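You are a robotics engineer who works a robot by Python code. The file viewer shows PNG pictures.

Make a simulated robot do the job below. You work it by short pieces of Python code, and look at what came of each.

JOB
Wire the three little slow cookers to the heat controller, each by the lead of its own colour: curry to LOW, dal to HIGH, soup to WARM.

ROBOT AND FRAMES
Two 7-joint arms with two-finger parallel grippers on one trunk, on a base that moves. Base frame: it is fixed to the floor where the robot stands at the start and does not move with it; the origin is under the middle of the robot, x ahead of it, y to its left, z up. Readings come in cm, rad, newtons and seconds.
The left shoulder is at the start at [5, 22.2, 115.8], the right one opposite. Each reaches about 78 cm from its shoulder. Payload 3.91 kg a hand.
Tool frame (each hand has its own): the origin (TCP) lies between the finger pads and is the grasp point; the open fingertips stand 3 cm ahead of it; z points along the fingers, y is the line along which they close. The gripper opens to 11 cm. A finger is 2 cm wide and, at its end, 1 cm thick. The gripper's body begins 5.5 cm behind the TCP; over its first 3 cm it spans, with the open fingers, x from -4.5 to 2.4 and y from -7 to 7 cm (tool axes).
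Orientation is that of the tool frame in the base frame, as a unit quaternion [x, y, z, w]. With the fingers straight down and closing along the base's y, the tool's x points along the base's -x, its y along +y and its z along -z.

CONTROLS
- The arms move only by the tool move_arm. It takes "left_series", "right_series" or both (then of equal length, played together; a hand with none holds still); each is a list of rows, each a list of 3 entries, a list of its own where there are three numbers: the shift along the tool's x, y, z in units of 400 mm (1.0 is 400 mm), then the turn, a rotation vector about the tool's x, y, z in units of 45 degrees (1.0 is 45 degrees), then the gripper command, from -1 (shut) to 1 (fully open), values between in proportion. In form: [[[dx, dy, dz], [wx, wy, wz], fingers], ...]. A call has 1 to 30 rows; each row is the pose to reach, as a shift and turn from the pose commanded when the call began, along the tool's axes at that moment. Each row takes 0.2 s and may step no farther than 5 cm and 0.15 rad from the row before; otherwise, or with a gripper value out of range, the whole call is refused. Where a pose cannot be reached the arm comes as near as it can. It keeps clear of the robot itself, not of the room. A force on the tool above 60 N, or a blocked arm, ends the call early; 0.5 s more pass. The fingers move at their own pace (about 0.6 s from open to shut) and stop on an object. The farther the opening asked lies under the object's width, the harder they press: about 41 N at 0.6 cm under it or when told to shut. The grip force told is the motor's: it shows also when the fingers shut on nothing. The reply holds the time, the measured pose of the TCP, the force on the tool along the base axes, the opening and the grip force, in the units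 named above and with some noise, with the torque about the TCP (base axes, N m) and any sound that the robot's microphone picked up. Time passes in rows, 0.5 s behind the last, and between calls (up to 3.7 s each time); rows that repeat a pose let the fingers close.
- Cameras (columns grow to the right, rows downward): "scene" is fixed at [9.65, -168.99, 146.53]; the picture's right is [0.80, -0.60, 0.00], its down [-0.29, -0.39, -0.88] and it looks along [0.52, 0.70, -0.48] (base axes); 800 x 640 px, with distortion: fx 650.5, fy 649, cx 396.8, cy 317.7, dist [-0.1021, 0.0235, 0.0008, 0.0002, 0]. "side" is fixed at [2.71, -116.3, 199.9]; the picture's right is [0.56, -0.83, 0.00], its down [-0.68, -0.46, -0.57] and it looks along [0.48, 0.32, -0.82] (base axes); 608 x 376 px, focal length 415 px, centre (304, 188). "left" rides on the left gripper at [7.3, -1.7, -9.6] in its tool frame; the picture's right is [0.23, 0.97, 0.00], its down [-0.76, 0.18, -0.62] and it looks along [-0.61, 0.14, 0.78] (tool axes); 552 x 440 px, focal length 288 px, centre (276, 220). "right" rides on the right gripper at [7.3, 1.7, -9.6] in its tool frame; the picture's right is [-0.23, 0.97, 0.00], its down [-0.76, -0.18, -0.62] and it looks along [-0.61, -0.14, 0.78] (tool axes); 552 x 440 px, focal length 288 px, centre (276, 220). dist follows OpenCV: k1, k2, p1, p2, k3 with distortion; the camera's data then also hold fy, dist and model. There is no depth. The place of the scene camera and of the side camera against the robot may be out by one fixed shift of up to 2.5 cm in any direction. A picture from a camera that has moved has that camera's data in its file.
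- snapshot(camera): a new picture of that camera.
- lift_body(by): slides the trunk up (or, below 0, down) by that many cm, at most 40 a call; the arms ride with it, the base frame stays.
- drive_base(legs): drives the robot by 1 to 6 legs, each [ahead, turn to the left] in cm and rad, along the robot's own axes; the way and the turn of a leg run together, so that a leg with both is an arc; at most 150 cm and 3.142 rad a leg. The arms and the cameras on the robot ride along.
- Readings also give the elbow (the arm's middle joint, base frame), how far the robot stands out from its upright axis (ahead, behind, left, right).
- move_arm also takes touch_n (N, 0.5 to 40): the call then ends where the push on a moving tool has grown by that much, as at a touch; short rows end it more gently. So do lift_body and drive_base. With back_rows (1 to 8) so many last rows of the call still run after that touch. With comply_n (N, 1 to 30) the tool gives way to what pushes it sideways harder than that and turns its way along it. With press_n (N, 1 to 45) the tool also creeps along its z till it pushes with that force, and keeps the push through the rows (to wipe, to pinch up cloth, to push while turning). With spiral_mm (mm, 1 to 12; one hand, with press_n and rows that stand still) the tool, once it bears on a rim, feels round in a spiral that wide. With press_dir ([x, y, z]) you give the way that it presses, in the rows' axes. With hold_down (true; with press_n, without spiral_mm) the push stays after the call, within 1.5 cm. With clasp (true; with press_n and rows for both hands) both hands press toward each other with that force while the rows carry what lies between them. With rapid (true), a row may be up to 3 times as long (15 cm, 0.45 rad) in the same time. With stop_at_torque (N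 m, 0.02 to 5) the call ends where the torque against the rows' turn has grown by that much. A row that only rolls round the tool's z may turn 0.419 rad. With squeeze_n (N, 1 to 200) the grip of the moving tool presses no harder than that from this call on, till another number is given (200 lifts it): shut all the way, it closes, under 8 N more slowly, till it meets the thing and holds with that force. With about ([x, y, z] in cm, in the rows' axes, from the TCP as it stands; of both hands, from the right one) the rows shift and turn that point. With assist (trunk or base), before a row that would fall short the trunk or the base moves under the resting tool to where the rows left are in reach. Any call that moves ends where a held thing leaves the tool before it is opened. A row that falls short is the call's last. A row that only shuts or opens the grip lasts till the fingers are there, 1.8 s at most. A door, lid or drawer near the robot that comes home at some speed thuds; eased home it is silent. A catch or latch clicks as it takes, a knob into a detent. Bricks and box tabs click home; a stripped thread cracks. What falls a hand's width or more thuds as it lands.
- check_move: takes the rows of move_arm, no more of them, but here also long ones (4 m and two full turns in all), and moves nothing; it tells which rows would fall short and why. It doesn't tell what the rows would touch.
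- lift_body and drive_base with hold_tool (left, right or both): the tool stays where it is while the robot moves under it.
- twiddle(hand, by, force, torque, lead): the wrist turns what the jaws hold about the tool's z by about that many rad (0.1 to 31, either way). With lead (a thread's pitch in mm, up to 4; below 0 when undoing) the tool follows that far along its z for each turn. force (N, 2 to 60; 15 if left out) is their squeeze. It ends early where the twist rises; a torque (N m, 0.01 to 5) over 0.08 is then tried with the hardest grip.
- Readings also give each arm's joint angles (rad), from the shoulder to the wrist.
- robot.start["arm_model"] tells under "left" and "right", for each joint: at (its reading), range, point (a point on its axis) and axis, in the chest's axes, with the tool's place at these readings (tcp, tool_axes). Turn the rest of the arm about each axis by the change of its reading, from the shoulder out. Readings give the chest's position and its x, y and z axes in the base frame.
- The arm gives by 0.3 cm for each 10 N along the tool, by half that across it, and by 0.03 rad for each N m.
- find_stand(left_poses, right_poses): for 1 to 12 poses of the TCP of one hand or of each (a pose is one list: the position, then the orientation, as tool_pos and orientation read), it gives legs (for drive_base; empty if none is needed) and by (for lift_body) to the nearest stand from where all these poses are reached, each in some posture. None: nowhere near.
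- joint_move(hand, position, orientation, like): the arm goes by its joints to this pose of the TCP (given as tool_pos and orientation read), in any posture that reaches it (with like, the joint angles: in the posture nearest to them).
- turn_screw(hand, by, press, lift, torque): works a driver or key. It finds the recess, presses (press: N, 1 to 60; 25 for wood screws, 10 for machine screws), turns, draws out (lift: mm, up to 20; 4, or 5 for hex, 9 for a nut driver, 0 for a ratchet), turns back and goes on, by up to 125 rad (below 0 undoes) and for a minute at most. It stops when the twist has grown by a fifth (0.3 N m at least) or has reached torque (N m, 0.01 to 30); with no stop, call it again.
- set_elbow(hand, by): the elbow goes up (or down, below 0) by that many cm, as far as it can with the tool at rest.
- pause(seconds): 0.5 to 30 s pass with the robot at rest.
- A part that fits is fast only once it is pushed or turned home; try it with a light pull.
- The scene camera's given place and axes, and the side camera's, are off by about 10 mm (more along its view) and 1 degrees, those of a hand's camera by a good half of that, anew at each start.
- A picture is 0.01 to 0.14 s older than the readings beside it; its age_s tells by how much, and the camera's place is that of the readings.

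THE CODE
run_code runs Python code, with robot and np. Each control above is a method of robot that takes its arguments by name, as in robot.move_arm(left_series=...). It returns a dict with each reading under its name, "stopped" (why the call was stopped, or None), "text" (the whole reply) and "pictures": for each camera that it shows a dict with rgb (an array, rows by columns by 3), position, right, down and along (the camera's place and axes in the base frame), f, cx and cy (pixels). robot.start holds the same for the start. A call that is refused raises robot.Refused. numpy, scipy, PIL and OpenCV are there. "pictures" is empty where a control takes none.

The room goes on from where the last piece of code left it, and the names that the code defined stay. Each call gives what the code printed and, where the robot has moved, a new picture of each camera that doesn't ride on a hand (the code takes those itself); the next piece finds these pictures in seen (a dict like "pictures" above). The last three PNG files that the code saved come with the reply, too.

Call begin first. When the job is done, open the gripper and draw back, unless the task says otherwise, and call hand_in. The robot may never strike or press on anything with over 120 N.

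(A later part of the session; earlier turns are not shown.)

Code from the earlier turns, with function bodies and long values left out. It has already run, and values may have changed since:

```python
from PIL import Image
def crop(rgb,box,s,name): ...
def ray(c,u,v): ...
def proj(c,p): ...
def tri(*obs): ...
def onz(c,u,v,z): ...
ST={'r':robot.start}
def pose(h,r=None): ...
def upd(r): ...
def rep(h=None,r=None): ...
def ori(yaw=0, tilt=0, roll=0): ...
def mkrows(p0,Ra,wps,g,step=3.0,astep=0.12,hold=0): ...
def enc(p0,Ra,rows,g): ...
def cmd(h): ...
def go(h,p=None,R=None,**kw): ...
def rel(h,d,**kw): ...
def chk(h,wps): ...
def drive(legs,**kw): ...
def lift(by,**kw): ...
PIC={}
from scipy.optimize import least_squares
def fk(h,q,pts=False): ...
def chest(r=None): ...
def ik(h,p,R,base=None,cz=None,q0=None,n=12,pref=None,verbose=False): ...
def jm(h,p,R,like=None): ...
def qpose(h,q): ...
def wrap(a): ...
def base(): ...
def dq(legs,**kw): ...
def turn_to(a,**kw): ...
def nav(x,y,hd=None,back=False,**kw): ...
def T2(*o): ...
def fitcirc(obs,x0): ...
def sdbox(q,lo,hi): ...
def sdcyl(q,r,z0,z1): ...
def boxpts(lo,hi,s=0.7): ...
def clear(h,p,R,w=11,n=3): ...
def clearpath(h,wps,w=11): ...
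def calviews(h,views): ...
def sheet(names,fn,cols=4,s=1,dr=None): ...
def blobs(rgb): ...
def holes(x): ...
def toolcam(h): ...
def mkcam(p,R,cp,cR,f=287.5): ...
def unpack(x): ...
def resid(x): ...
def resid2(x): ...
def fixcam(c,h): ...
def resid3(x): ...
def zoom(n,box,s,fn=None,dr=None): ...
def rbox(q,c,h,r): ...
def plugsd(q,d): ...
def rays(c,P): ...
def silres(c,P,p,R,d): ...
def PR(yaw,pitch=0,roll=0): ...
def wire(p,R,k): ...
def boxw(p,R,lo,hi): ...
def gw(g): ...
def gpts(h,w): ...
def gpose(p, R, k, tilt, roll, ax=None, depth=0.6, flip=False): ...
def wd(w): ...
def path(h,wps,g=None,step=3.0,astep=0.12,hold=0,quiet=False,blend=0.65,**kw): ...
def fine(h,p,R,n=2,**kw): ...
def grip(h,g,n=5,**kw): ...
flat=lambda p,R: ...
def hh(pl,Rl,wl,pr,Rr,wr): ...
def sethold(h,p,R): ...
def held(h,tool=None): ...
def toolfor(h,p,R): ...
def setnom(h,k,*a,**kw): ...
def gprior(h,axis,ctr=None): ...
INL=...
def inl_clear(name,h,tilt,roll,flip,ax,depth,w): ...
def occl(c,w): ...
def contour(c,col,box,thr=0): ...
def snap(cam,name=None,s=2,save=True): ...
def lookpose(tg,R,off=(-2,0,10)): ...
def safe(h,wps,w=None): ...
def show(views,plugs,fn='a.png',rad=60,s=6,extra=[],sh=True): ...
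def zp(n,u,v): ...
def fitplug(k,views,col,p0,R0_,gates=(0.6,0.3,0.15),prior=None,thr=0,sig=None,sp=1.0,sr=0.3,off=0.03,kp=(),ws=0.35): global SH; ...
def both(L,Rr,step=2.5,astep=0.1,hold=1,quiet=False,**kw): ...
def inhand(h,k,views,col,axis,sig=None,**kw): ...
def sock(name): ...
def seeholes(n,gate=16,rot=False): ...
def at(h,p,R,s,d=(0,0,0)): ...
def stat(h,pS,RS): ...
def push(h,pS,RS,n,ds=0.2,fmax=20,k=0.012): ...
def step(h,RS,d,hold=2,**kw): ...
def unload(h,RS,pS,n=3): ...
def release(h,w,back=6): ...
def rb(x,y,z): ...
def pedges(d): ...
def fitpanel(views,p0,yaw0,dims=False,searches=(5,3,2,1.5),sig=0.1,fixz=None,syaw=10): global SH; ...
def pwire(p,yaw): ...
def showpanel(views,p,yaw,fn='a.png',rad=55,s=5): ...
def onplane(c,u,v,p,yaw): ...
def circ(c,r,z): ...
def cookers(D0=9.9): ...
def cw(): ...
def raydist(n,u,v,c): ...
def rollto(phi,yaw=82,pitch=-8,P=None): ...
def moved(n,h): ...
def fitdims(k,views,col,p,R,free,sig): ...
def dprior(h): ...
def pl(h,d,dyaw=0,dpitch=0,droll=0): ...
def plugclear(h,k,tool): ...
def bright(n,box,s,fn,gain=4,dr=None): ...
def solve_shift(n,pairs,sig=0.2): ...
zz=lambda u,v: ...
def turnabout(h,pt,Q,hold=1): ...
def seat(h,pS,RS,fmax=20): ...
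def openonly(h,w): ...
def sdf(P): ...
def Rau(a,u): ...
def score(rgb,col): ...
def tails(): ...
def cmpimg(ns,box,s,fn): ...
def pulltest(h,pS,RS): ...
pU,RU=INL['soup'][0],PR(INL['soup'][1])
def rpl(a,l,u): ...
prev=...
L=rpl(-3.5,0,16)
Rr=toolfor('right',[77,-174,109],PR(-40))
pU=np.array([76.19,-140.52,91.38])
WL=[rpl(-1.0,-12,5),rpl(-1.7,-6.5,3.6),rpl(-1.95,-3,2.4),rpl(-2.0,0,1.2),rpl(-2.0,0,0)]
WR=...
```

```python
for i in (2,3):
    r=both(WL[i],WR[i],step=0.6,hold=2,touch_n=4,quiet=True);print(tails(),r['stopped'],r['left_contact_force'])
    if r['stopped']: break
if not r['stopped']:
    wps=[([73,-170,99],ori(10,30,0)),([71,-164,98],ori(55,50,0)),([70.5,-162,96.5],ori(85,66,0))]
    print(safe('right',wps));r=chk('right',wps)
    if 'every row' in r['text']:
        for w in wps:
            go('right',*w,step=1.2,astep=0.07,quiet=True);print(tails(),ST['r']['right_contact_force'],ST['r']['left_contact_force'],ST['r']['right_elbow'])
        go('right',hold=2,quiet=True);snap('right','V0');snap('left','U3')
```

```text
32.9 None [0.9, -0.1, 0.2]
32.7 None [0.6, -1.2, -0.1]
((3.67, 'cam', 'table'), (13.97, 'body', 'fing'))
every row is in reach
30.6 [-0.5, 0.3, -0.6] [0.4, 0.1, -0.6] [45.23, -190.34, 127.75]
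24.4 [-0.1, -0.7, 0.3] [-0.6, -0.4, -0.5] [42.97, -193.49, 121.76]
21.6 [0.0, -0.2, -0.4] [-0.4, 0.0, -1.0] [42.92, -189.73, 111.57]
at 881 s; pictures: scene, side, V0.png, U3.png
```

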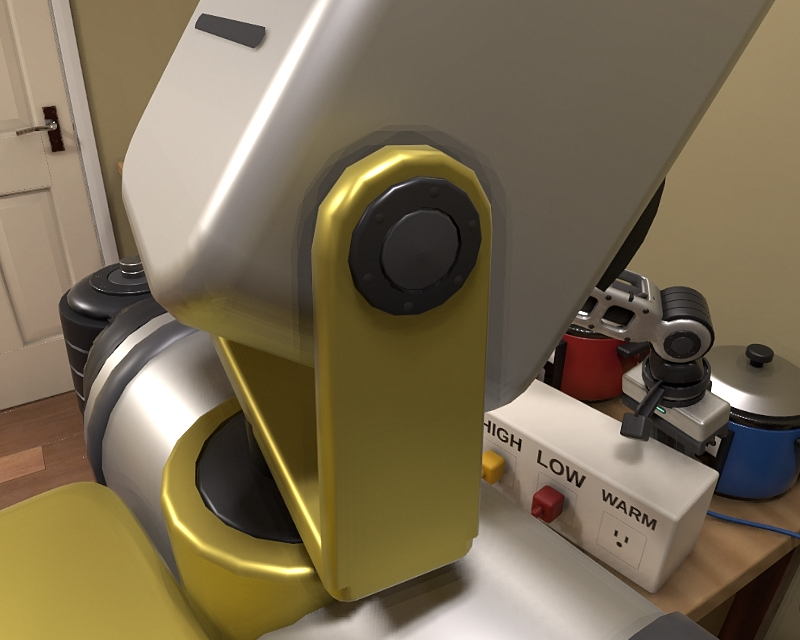

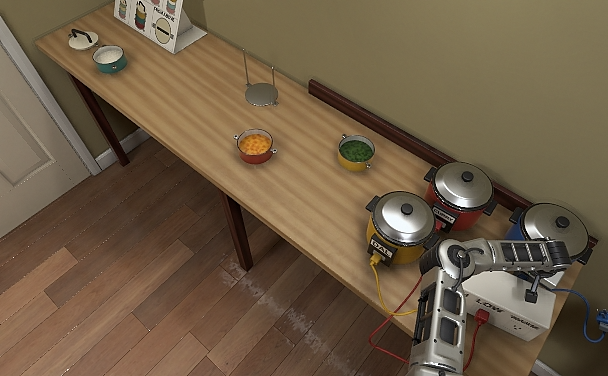

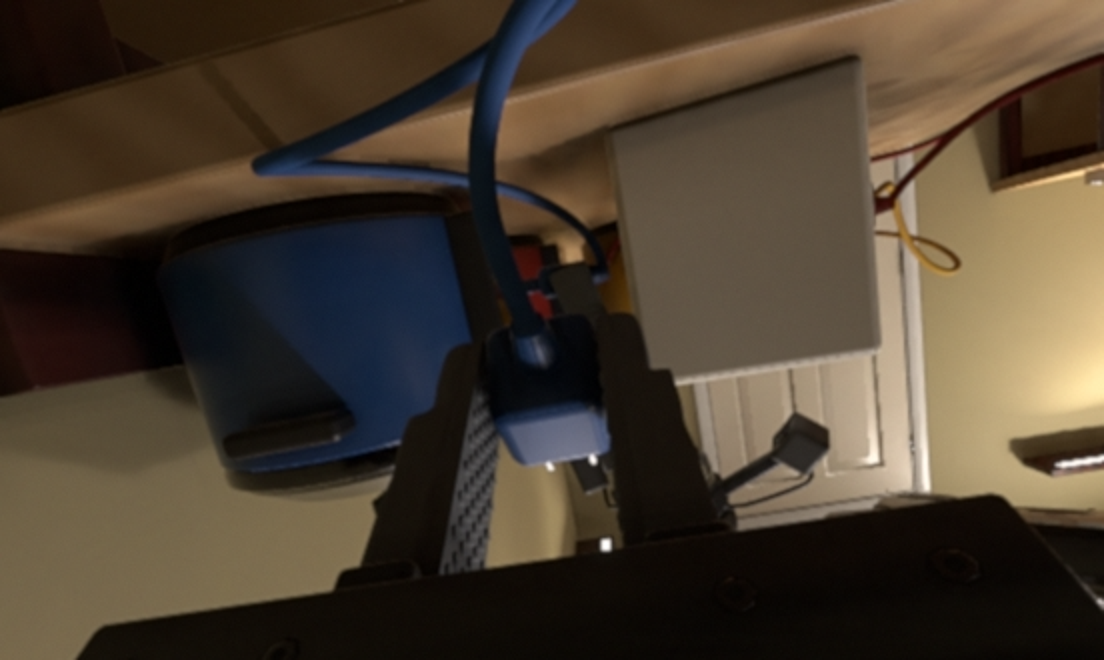

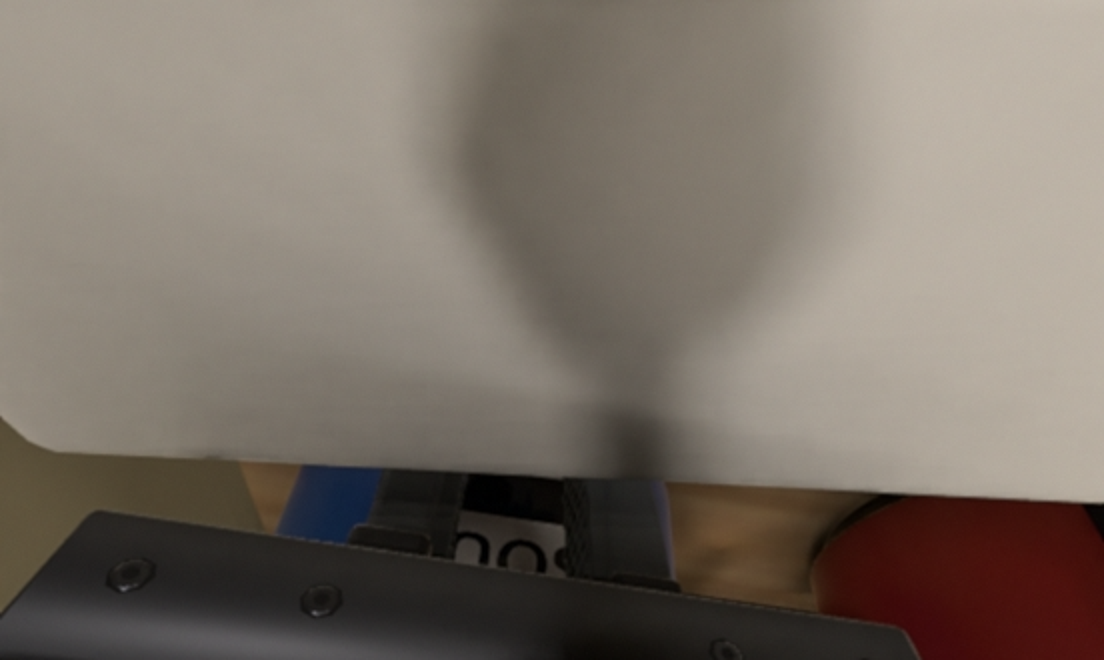

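```python
c=PIC['V0'];pt,Rt=pose('right');co=Rt.inv().apply(c['position']-pt);cA=np.array([Rt.inv().apply(c[k]) for k in('right','down','along')])
def camat(cp,tgt,uv,y0=60,t0=66):
    def res(x):
        R=ori(x[0],x[1],0);d=cA@R.inv().apply(np.array(tgt)-cp);return [c['cx']+c['f']*d[0]/d[2]-uv[0],c['cy']+c['f']*d[1]/d[2]-uv[1]]
    o=least_squares(res,[y0,t0]);R=ori(o.x[0],o.x[1],0);print(o.x);return np.array(cp,float)-R.apply(co),R
w=camat(np.array([63.5,-167,96.5]),pU,(325,115));print(w[0],safe('right',[w]));r=chk('right',[w])
if 'every row' in r['text']:
    go('right',*w,step=1,astep=0.06,hold=3);print(tails())
    r=go('left',*rpl(-2.0,0,0.1),step=0.3,hold=2,touch_n=3)
    snap('right','V1')
    q=proj(PIC['V1'],pU).astype(int);box=(q[0]-30,q[1]-30,q[0]+50,q[1]+30)
    a=bright('V1',box,10,None,gain=2.5);b=bright('V1',box,10,None,gain=2.5,dr=[(pwire(pU,-6.55),(0,255,0))]);Image.fromarray(np.hstack([a,b])).save('a.png')
```

```text
[59.28 60.35]
[  71.37 -157.27   98.06] ((4.39, 'cam', 'table'), (8.43, 'body', 'fing'))
every row is in reach
right p [  71.44 -157.1    98.1 ] x [-0.25 -0.42 -0.87] z [ 0.44  0.75 -0.49] F [0.9, -0.4, 0.0] T [-0.01, 0.04, -0.02] w 2.68 g 40.8
  t 883.4 stopped None base [14.61, -151.6, 0.036] chest [14.71, -151.65, 123.51]
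   ["right joints allow a turn about the tool's z of: [4.363, -2.443]"]
17.3
left p [  71.9  -140.15   94.23] x [-0.97  0.1  -0.23] z [ 0.23 -0.03 -0.97] F [0.1, 0.7, -0.1] T [-0.01, -0.01, -0.01] w 2.29 g 34.7
  t 885.2 stopped None base [14.62, -151.6, 0.036] chest [14.71, -151.66, 123.51]
   ["left joints allow a turn about the tool's z of: [3.665, -2.269]"]
at 885 s; pictures: scene, side, V1.png, a.png
```

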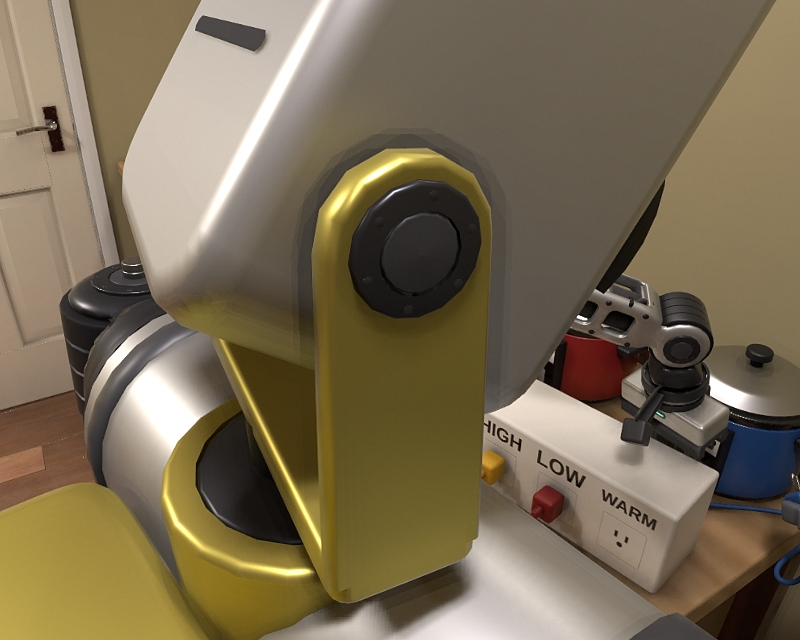

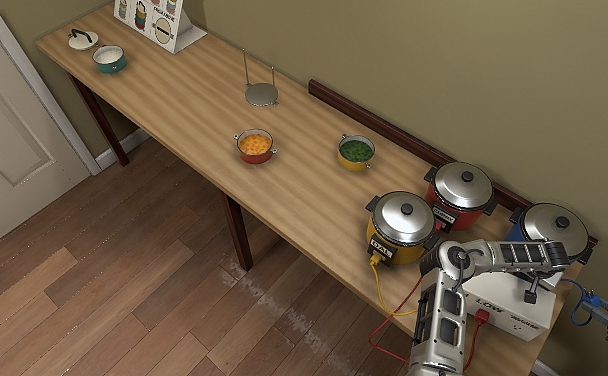

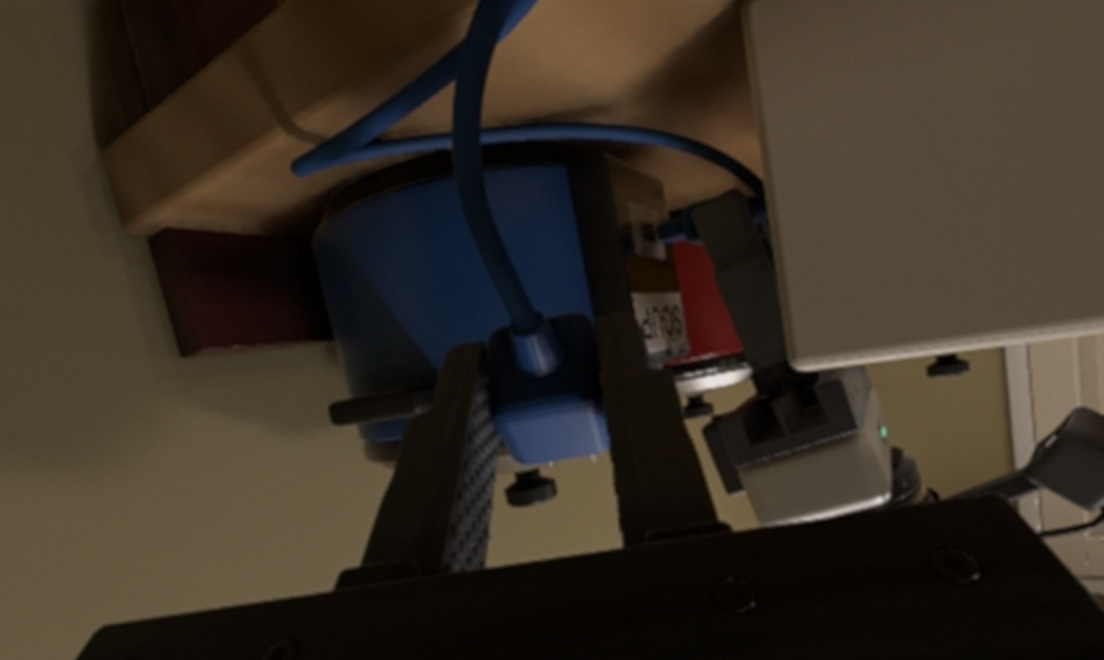

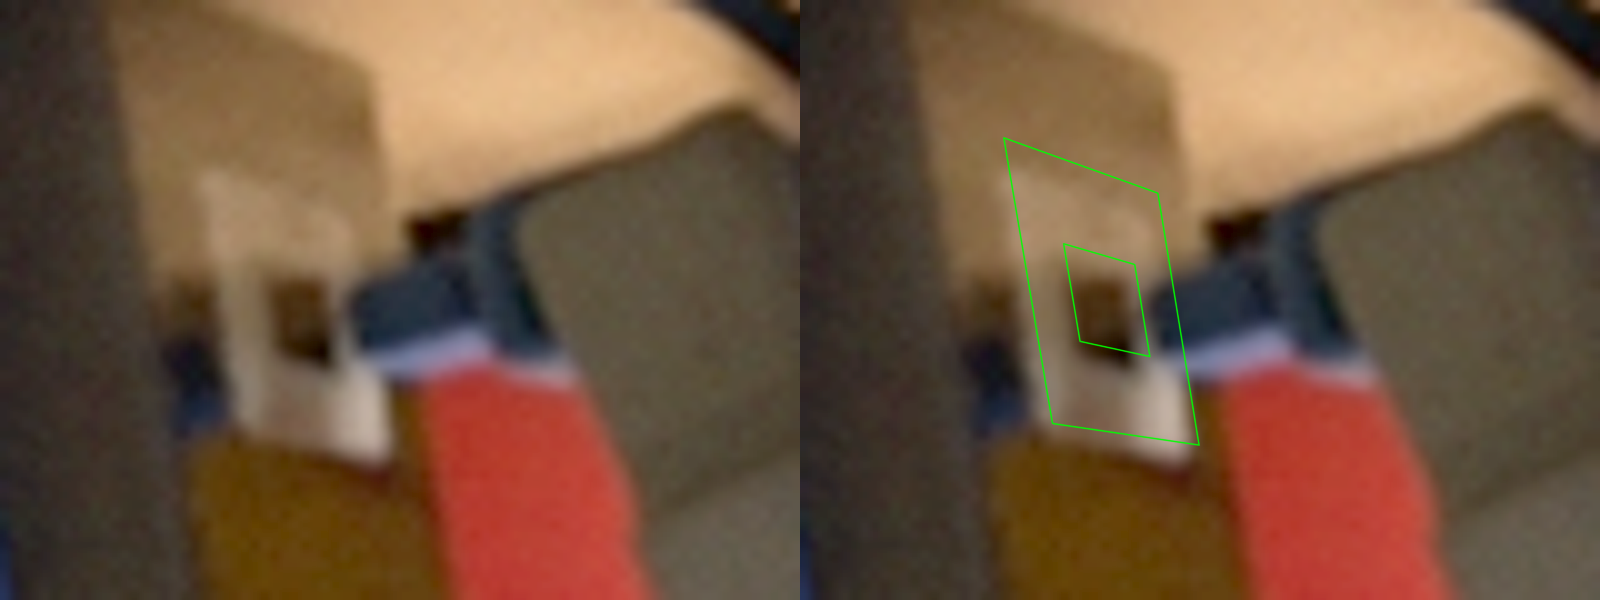

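```python
def avgsnap(cam,name,n=4):
    cs=[np.asarray(snap(cam,name,save=False)['rgb'],float) for i in range(n)];PIC[name]['rgb']=np.mean(cs,0).round().astype(np.uint8)
def boxw(p,R,lo,hi):
    V=np.array([[x,y,z] for x in(lo[0],hi[0]) for y in (lo[1],hi[1]) for z in (lo[2],hi[2])]);V=R.apply(V)+p
    return [(V[i],V[j]) for i in range(8) for j in range(i+1,8) if bin(i^j).count('1')==1]
def sideview(n,sh=np.zeros(3),fn='a.png'):
    q=proj(PIC[n],pU).astype(int);box=(q[0]-20,q[1]-22,q[0]+40,q[1]+24);p,R=held('left')
    a=bright(n,box,14,None,gain=2.5);b=bright(n,box,14,None,gain=2.5,dr=[(pwire(pU+sh,-6.55),(0,255,0)),(boxw(p+sh,R,[0,-.82,-.335],[1.22,.82,.335])+boxw(p+sh,R,[-2.6,-1.13,-.78],[0,1.13,.78]),(255,255,0))]);Image.fromarray(np.hstack([a,b])).save(fn)
avgsnap('right','V2');stat('left',pU,RU)
sideview('V2',np.array([0.03,0,0.18]))
```

```text
rel [-2.02 -0.12  0.33] rot [-0.5  0.2  0.5] F [ 0.   0.7 -0.1] T [-0.01 -0.01 -0.01] w 2.29 None []
at 885 s; pictures: a.png
```

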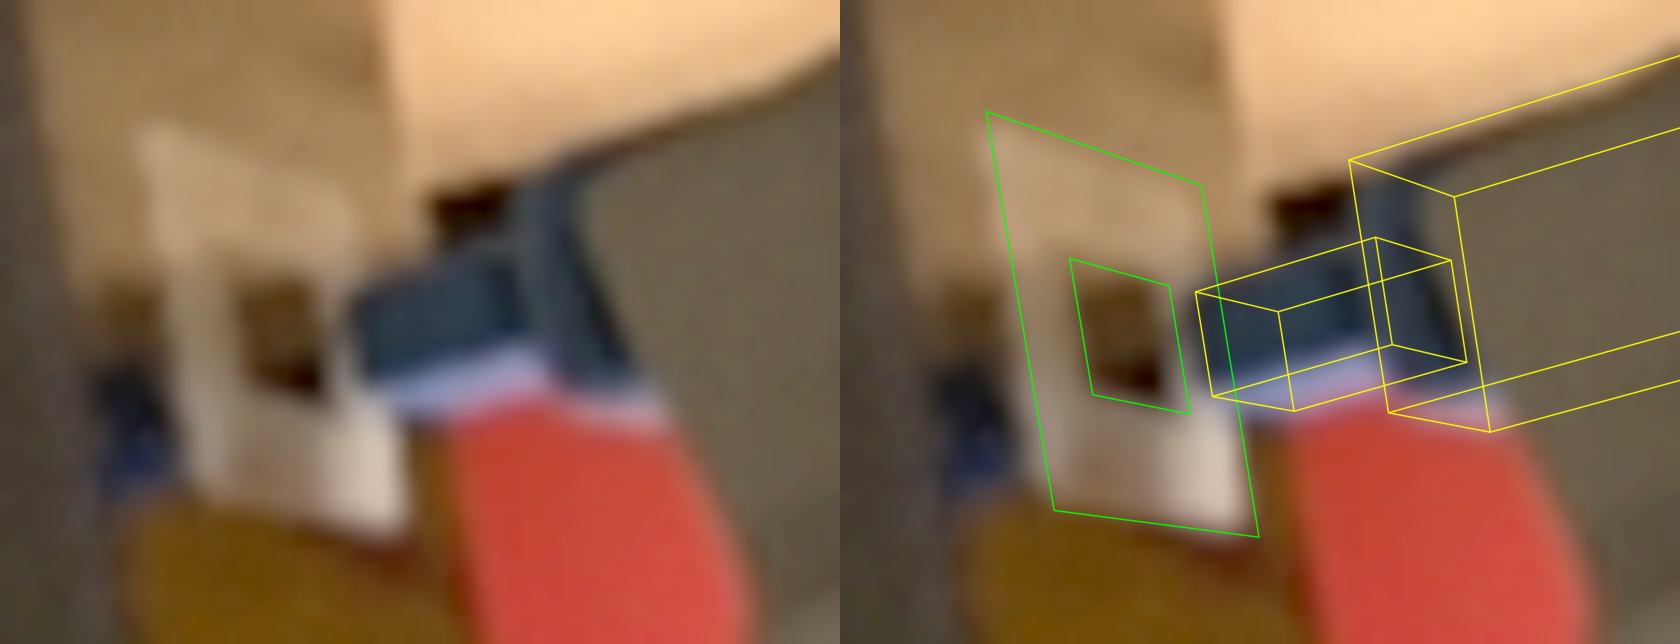

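```python
pS,RS=pU.copy(),RU
for i in range(3): go('left',*pl('left',[-1.65,0,0]),step=0.2,hold=1,quiet=True,blend=0.6);stat('left',pS,RS)
avgsnap('right','V3');sideview('V3',np.array([0.05,0,0.18]))
```

```text
rel [-1.55  0.22  0.03] rot [ 0.1 -0.1 -0.1] F [-0.3  1.2 -1.3] T [-0.02 -0.02  0.02] w 2.29 None []
rel [-1.65 -0.14  0.07] rot [ 0.1 -0.1 -0.1] F [-0.2 -0.1  0.5] T [0.01 0.   0.  ] w 2.29 None []
rel [-1.85 -0.11 -0.1 ] rot [ 0.1 -0.1 -0.1] F [0.5 0.4 0. ] T [-0.04  0.05  0.03] w 2.29 None []
at 887 s; pictures: scene, side, a.png
```

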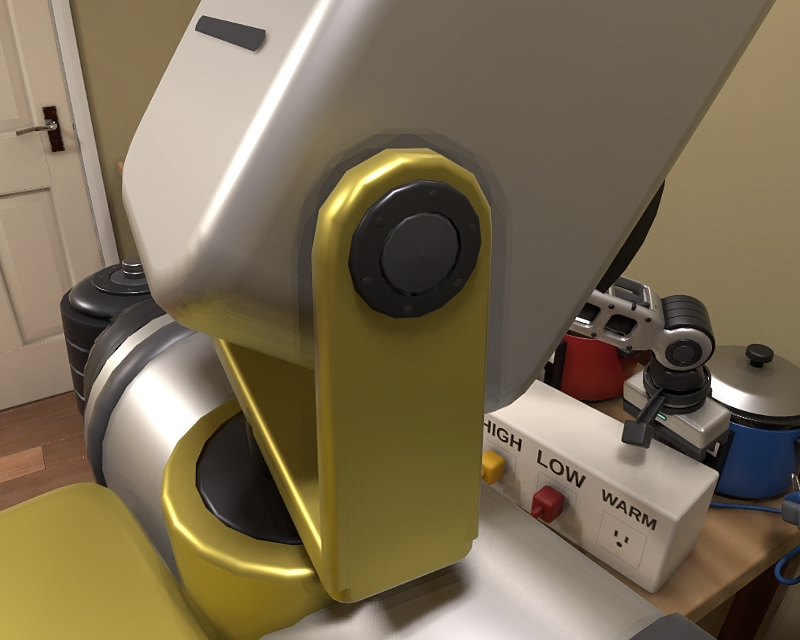

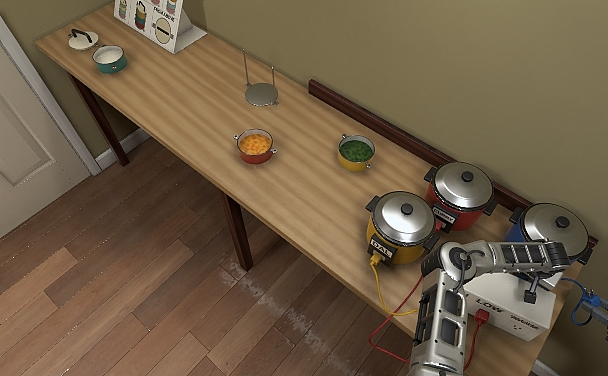

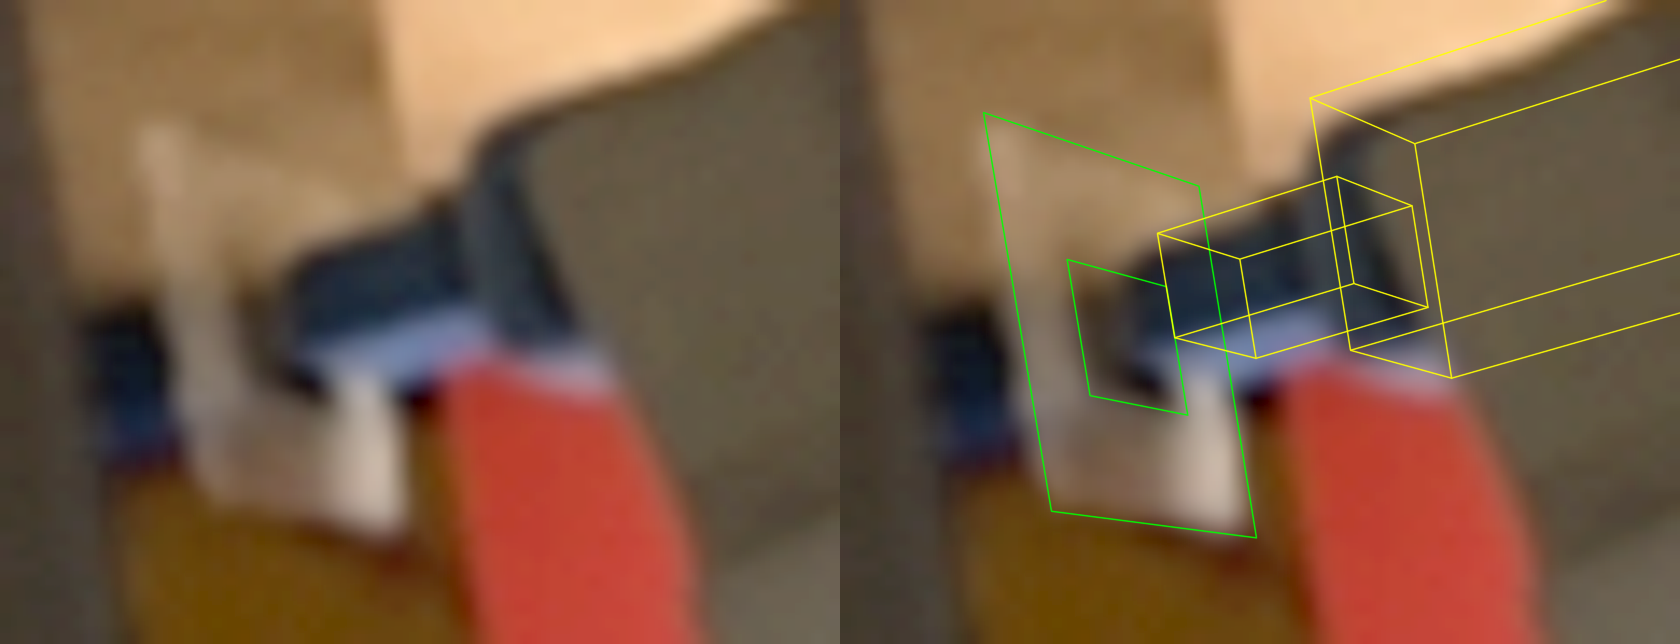

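```python
def push2(h,pS,RS,n,ds=0.2,fmax=20,k=0.02):
    for i in range(n):
        F=RS.inv().apply(ST['r'][h+'_contact_force'])
        r=step(h,RS,[ds,np.clip(k*F[1],-.06,.06),np.clip(k*F[2],-.06,.06)]);stat(h,pS,RS)
        if 'snap' in r['text']: return True
        if r['stopped'] or -RS.inv().apply(r[h+'_contact_force'])[0]>fmax: break
    return False
push2('left',pS,RS,5,fmax=4.5)
avgsnap('right','V4');sideview('V4',np.array([0.05,0,0.18]))
```

```text
rel [-1.48  0.03 -0.02] rot [ 0.1 -0.1 -0.1] F [-0.3  0.1  0. ] T [ 0.02  0.   -0.02] w 2.29 None []
rel [-1.28  0.16 -0.06] rot [ 0.1 -0.1 -0.1] F [-0.3 -0.2 -0.4] T [0.01 0.02 0.04] w 2.29 None []
rel [-1.04  0.09  0.11] rot [ 0.1  0.  -0.1] F [-1.9  0.8  0.1] T [-0.01  0.04  0.03] w 2.29 None []
rel [-1.05 -0.07  0.05] rot [ 0.1  0.3 -0.1] F [-3.3  0.8 -0.2] T [-0.    0.12  0.  ] w 2.29 None []
rel [-0.98 -0.01 -0.05] rot [ 0.1  0.4 -0.2] F [-4.4 -0.3  0.7] T [ 0.01  0.1  -0.07] w 2.29 None []
at 892 s; pictures: scene, side, a.png
```

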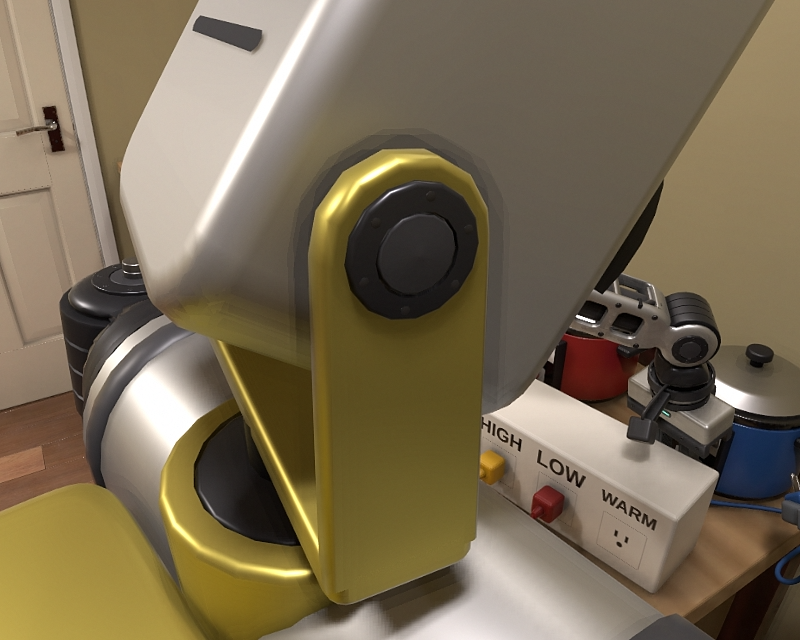

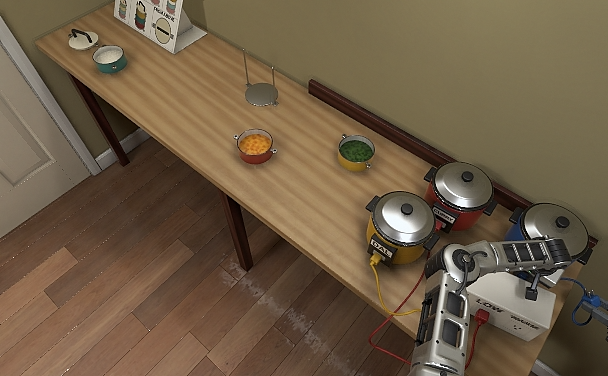

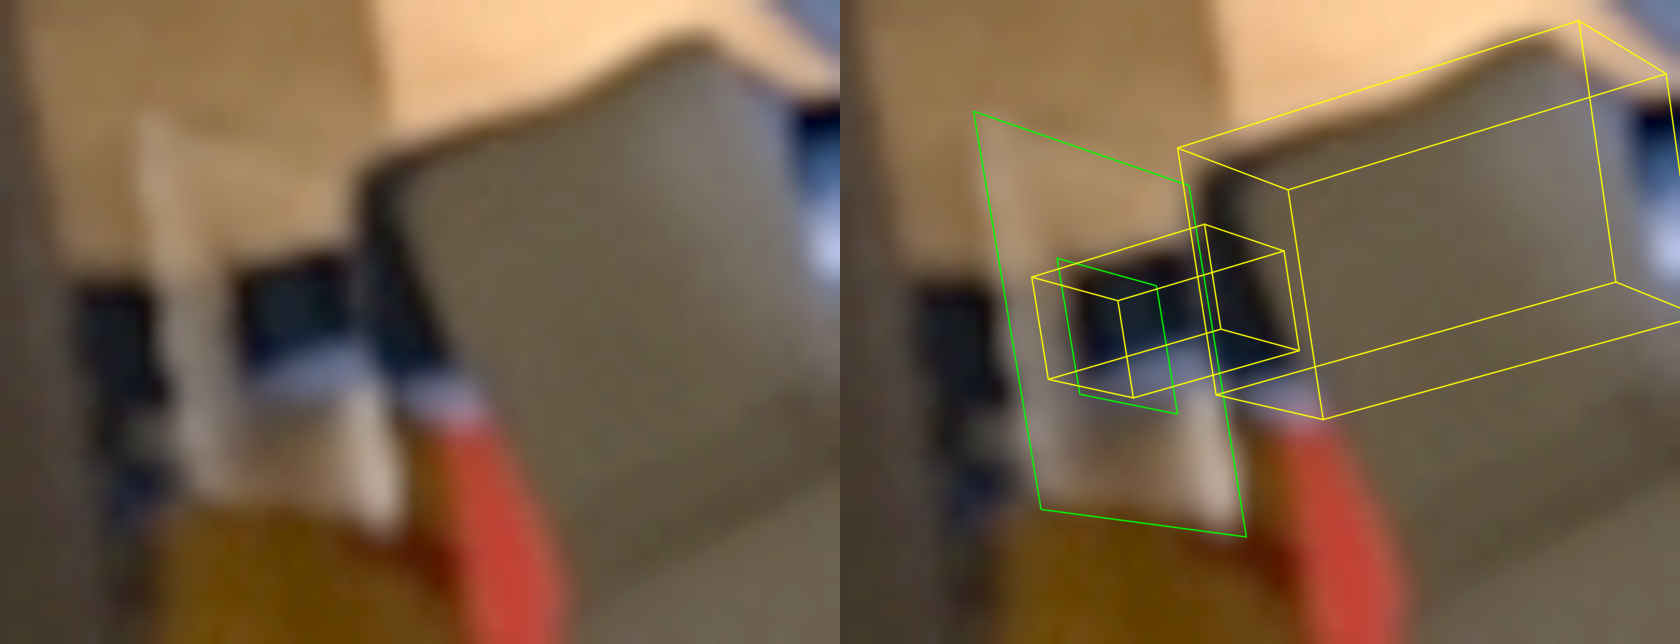

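```python
sn=push2('left',pS,RS,9,fmax=17);print('snap',sn)
avgsnap('right','V5');sideview('V5',np.array([0.05,0,0.18]))
```

```text
rel [-0.75  0.1   0.03] rot [ 0.1  0.3 -0. ] F [-3.7 -0.1  0.5] T [-0.    0.09 -0.04] w 2.29 None []
rel [-0.72  0.05  0.01] rot [-0.   0.4 -0.3] F [-7.8  0.3  1. ] T [-0.01  0.14  0.  ] w 2.29 None []
rel [-0.64  0.09 -0.03] rot [ 0.1  0.7 -0.2] F [-11.    0.1   0.5] T [-0.01  0.24  0.  ] w 2.29 None []
rel [-0.6   0.1  -0.02] rot [ 0.2  0.7 -0.1] F [-13.3   0.7   0.7] T [0.04 0.25 0.03] w 2.29 None []
rel [-0.24  0.06  0.03] rot [ 0.1  0.7 -0.2] F [-11.5   0.4   1.5] T [-0.01  0.2  -0.03] w 2.29 None ['heard: snap']
snap True
at 896 s; pictures: scene, side, a.png
```

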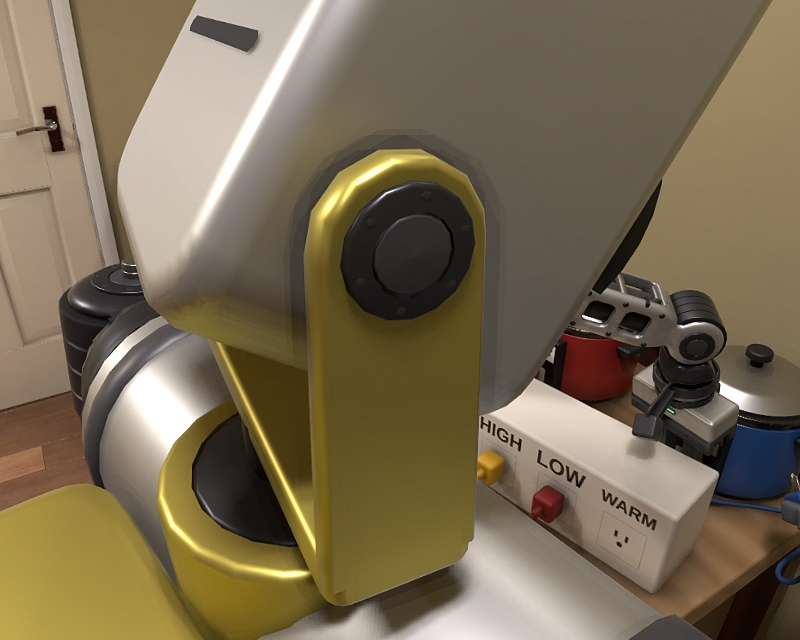

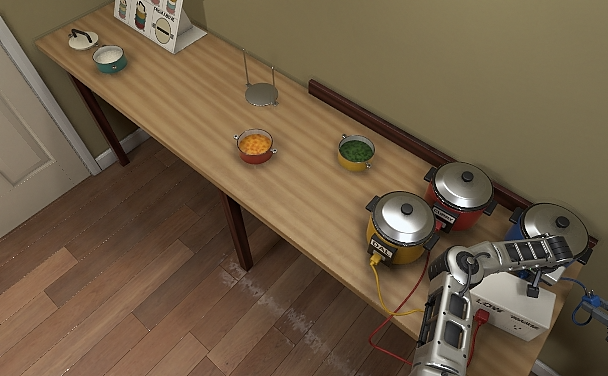

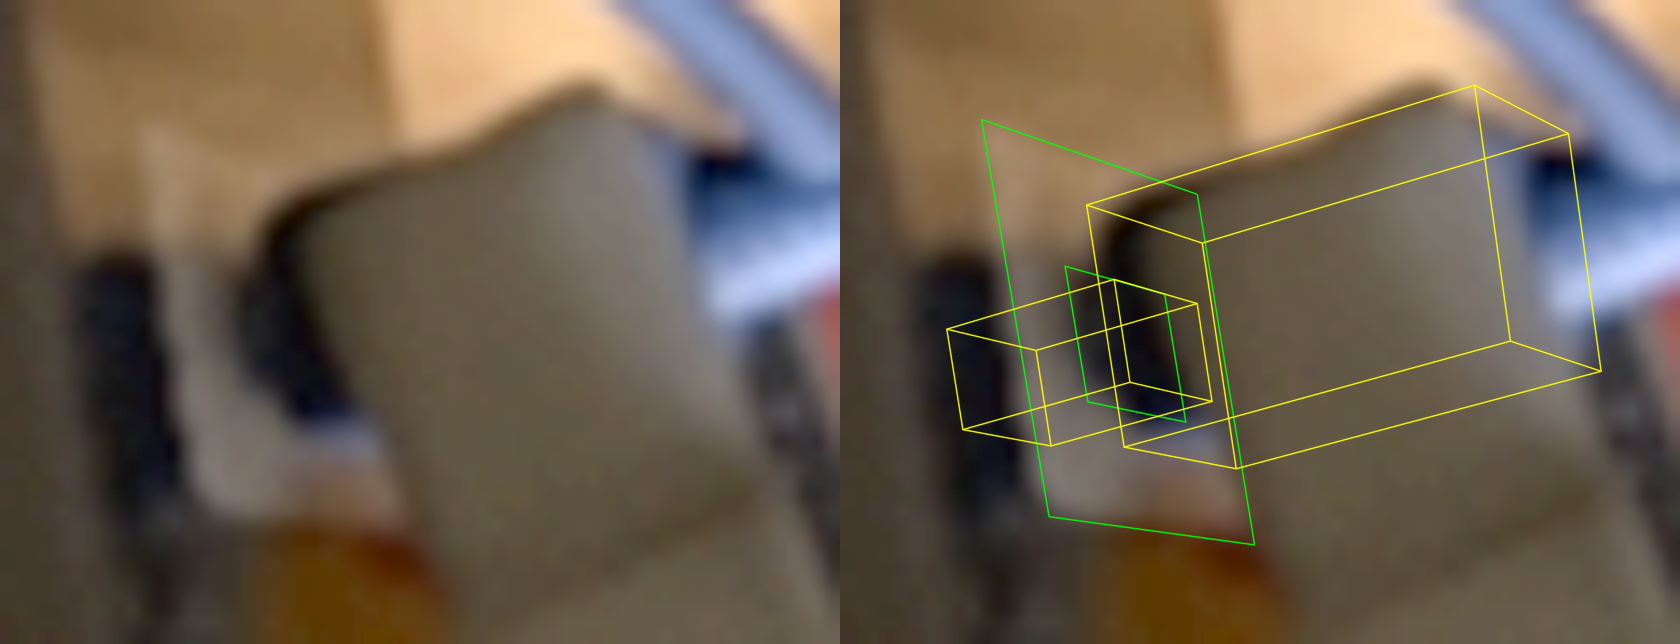

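```python
push('left',pS,RS,3,ds=0.15,fmax=15.5,k=0.02)
avgsnap('right','V6')
pulltest('left',pS,RS)
avgsnap('right','V7')
ims=[]
for n in ('V5','V6','V7'):
    q=proj(PIC['V5'],pU).astype(int);ims.append(bright(n,(q[0]-18,q[1]-20,q[0]+22,q[1]+20),14,None,gain=3))
Image.fromarray(np.hstack(ims)).save('a.png')
```

```text
rel [-0.02  0.01 -0.02] rot [ 0.2  0.9 -0.1] F [-11.5  -0.8   0.4] T [ 0.02  0.25 -0.04] w 2.29 None []
rel [-0.01  0.   -0.01] rot [ 0.2  0.9 -0.1] F [-14.1  -0.3   0.8] T [-0.01  0.27 -0.01] w 2.29 None []
rel [-0.    0.   -0.01] rot [0.3 1.  0. ] F [-18.7   0.2   2. ] T [0.01 0.25 0.06] w 2.29 None []
rel [-0.01 -0.   -0.02] rot [ 0.1  0.7 -0.1] F [-10.3   0.   -0.2] T [0.06 0.21 0.05] w 2.29 None []
rel [ 0.   -0.   -0.01] rot [ 0.1  0.4 -0.1] F [-3.8 -0.1 -2.5] T [0.03 0.15 0.04] w 2.29 None []
rel [-0.   -0.   -0.02] rot [ 0.1  0.3 -0.1] F [-2.9  0.5 -0.7] T [0.03 0.08 0.  ] w 2.29 None []
rel [-0.   -0.01 -0.03] rot [-0.1  0.  -0.3] F [ 2.2 -1.2 -3. ] T [-0.02  0.01 -0.05] w 2.29 None []
rel [-0.01  0.   -0.03] rot [-0.1 -0.2 -0.3] F [ 5.6 -1.4 -3.2] T [-0.03 -0.   -0.11] w 2.29 None []
pull: rel [-0.01  0.   -0.03] rot [-0.1 -0.2 -0.3] F [ 5.6 -1.4 -3.2] T [-0.03 -0.   -0.11] w 2.29 None []
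rel [-0.01  0.01 -0.03] rot [ 0.1 -0.1 -0.1] F [0.5 0.7 0.1] T [ 0.04 -0.02  0.05] w 2.29 None []
at 905 s; pictures: scene, side, a.png
```

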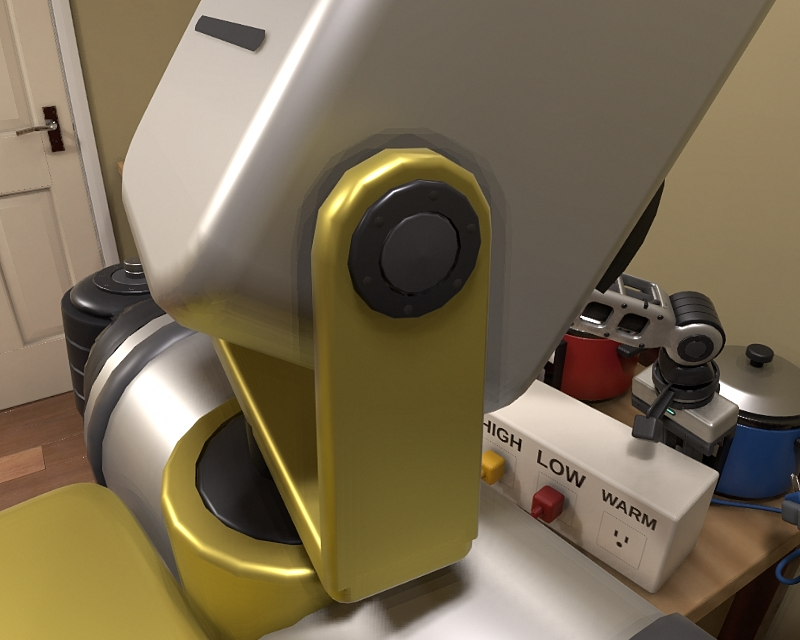

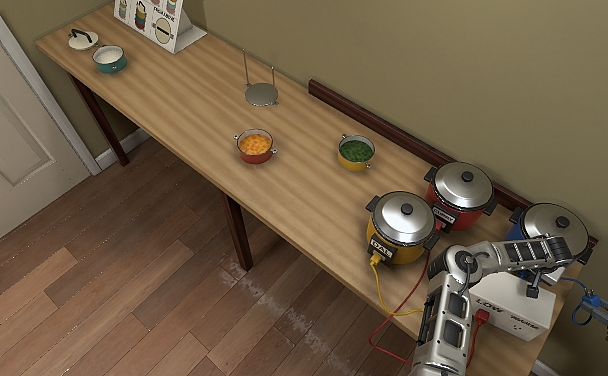

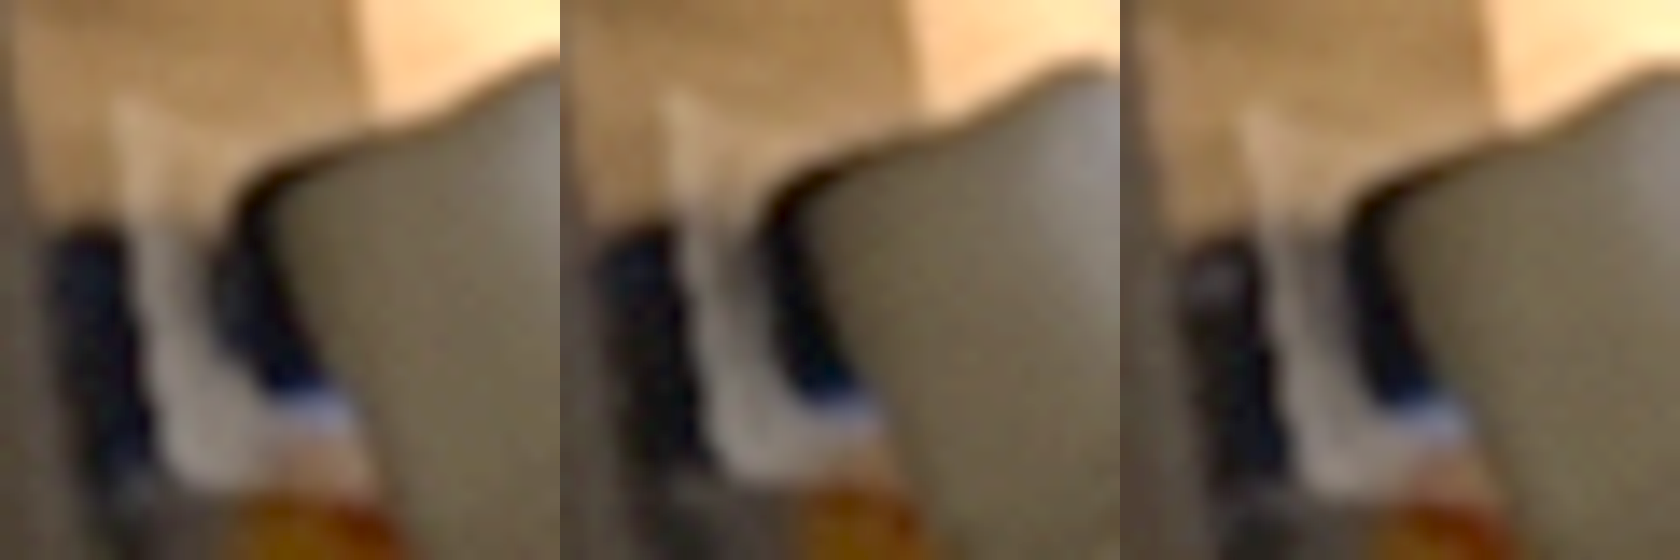

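```python
openonly('left',3.3)
p,R=cmd('left');a=p-R.apply([0,0,4]);wps=[(a,R),(a+[-1,0,11],R)];print(safe('left',wps))
path('left',wps,step=0.6,touch_n=4,hold=2)
snap('right','V8');snap('left','U5')
```

```text
((1.06, 'fing', 'soup'), (8.65, 'body', 'fing'))
left p [  71.93 -139.98  108.78] x [-0.96  0.11 -0.23] z [ 0.23 -0.03 -0.97] F [0.4, -0.5, -0.5] T [0.0, -0.01, -0.01] w 3.29 g 0.1
  t 913.1 stopped None base [14.62, -151.6, 0.036] chest [14.88, -151.67, 123.71]
   ["left joints allow a turn about the tool's z of: [3.665, -2.269]"]
at 913 s; pictures: scene, side, V8.png, U5.png
```

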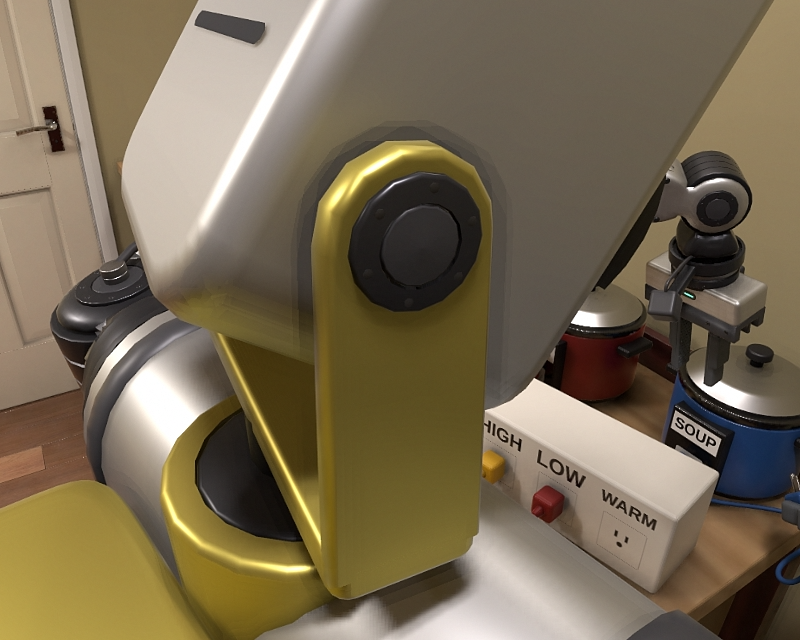

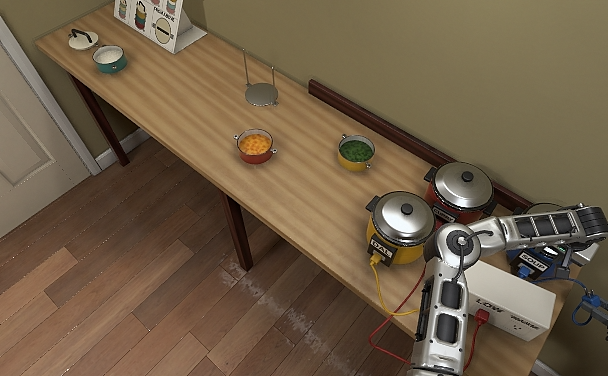

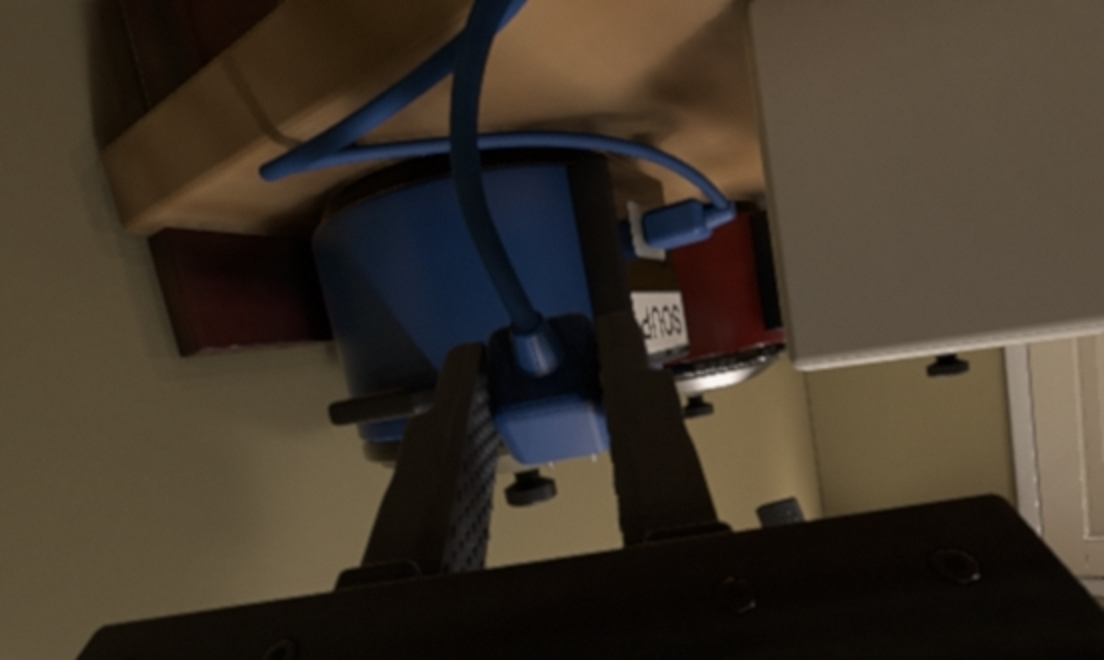

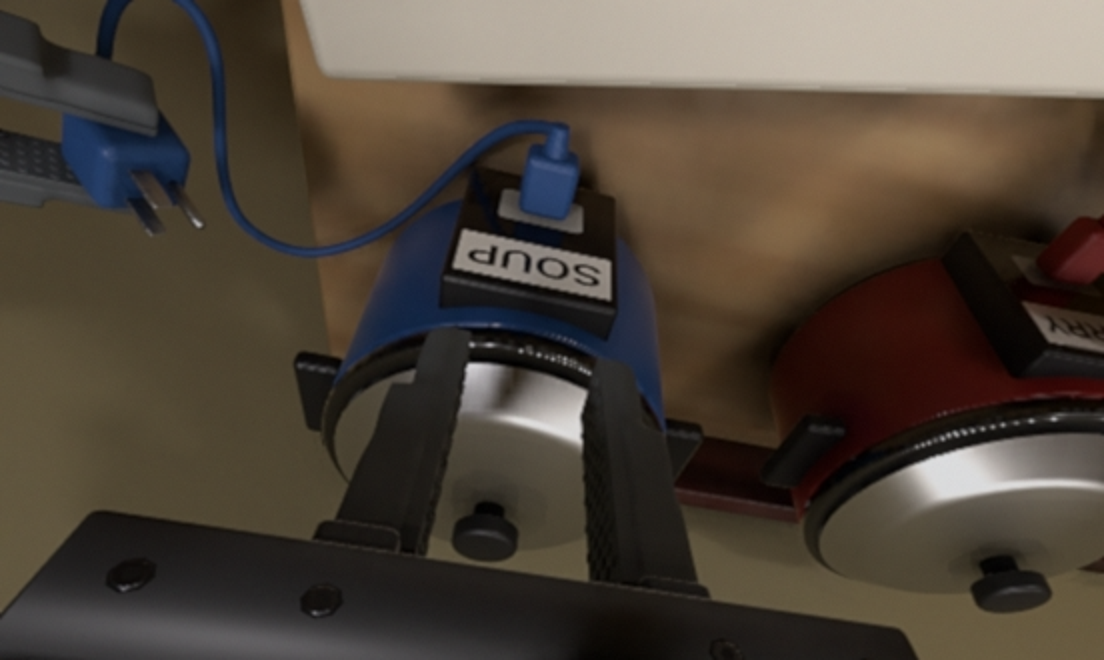

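```python
w=([58,-118,118],ori(-55,25,0));print(safe('left',[w]));r=chk('left',[w])
if 'every row' in r['text']: go('left',*w,g=wd(8),step=2,quiet=True)
pW,RW=sock('WARM')
wps=[toolfor('right',[72,-163,99],PR(35,-20,0)),toolfor('right',[63,-161,99],PR(10,0,0)),toolfor('right',[55,-154,98],PR(5,0,0)),at('right',pW,RW,-5.5,(0,-2,2.5)),at('right',pW,RW,-4.6,(0,0,0.1))]
print(safe('right',wps));r=chk('right',wps)
if 'every row' in r['text']:
    for w in wps[:3]:
        r=go('right',*w,step=1.0,astep=0.06,quiet=True,touch_n=4);print(r['stopped'],r['right_contact_force'],r['right_elbow'])
        if r['stopped']: break
snap('left','W0');snap('right','W1')
```

```text
((8.34, 'fing', 'ctl'), (15.44, 'fing', 'fing'))
every row is in reach
((3.97, 'fing', 'table'), (18.9, 'fing', 'wrist'))
every row is in reach
None [0.3, 0.7, 0.3] [40.44, -193.78, 113.54]
None [-0.3, -0.5, 0.1] [44.07, -189.41, 114.12]
None [0.8, -0.6, -0.1] [46.41, -182.91, 111.15]
at 930 s; pictures: scene, side, W0.png, W1.png
```

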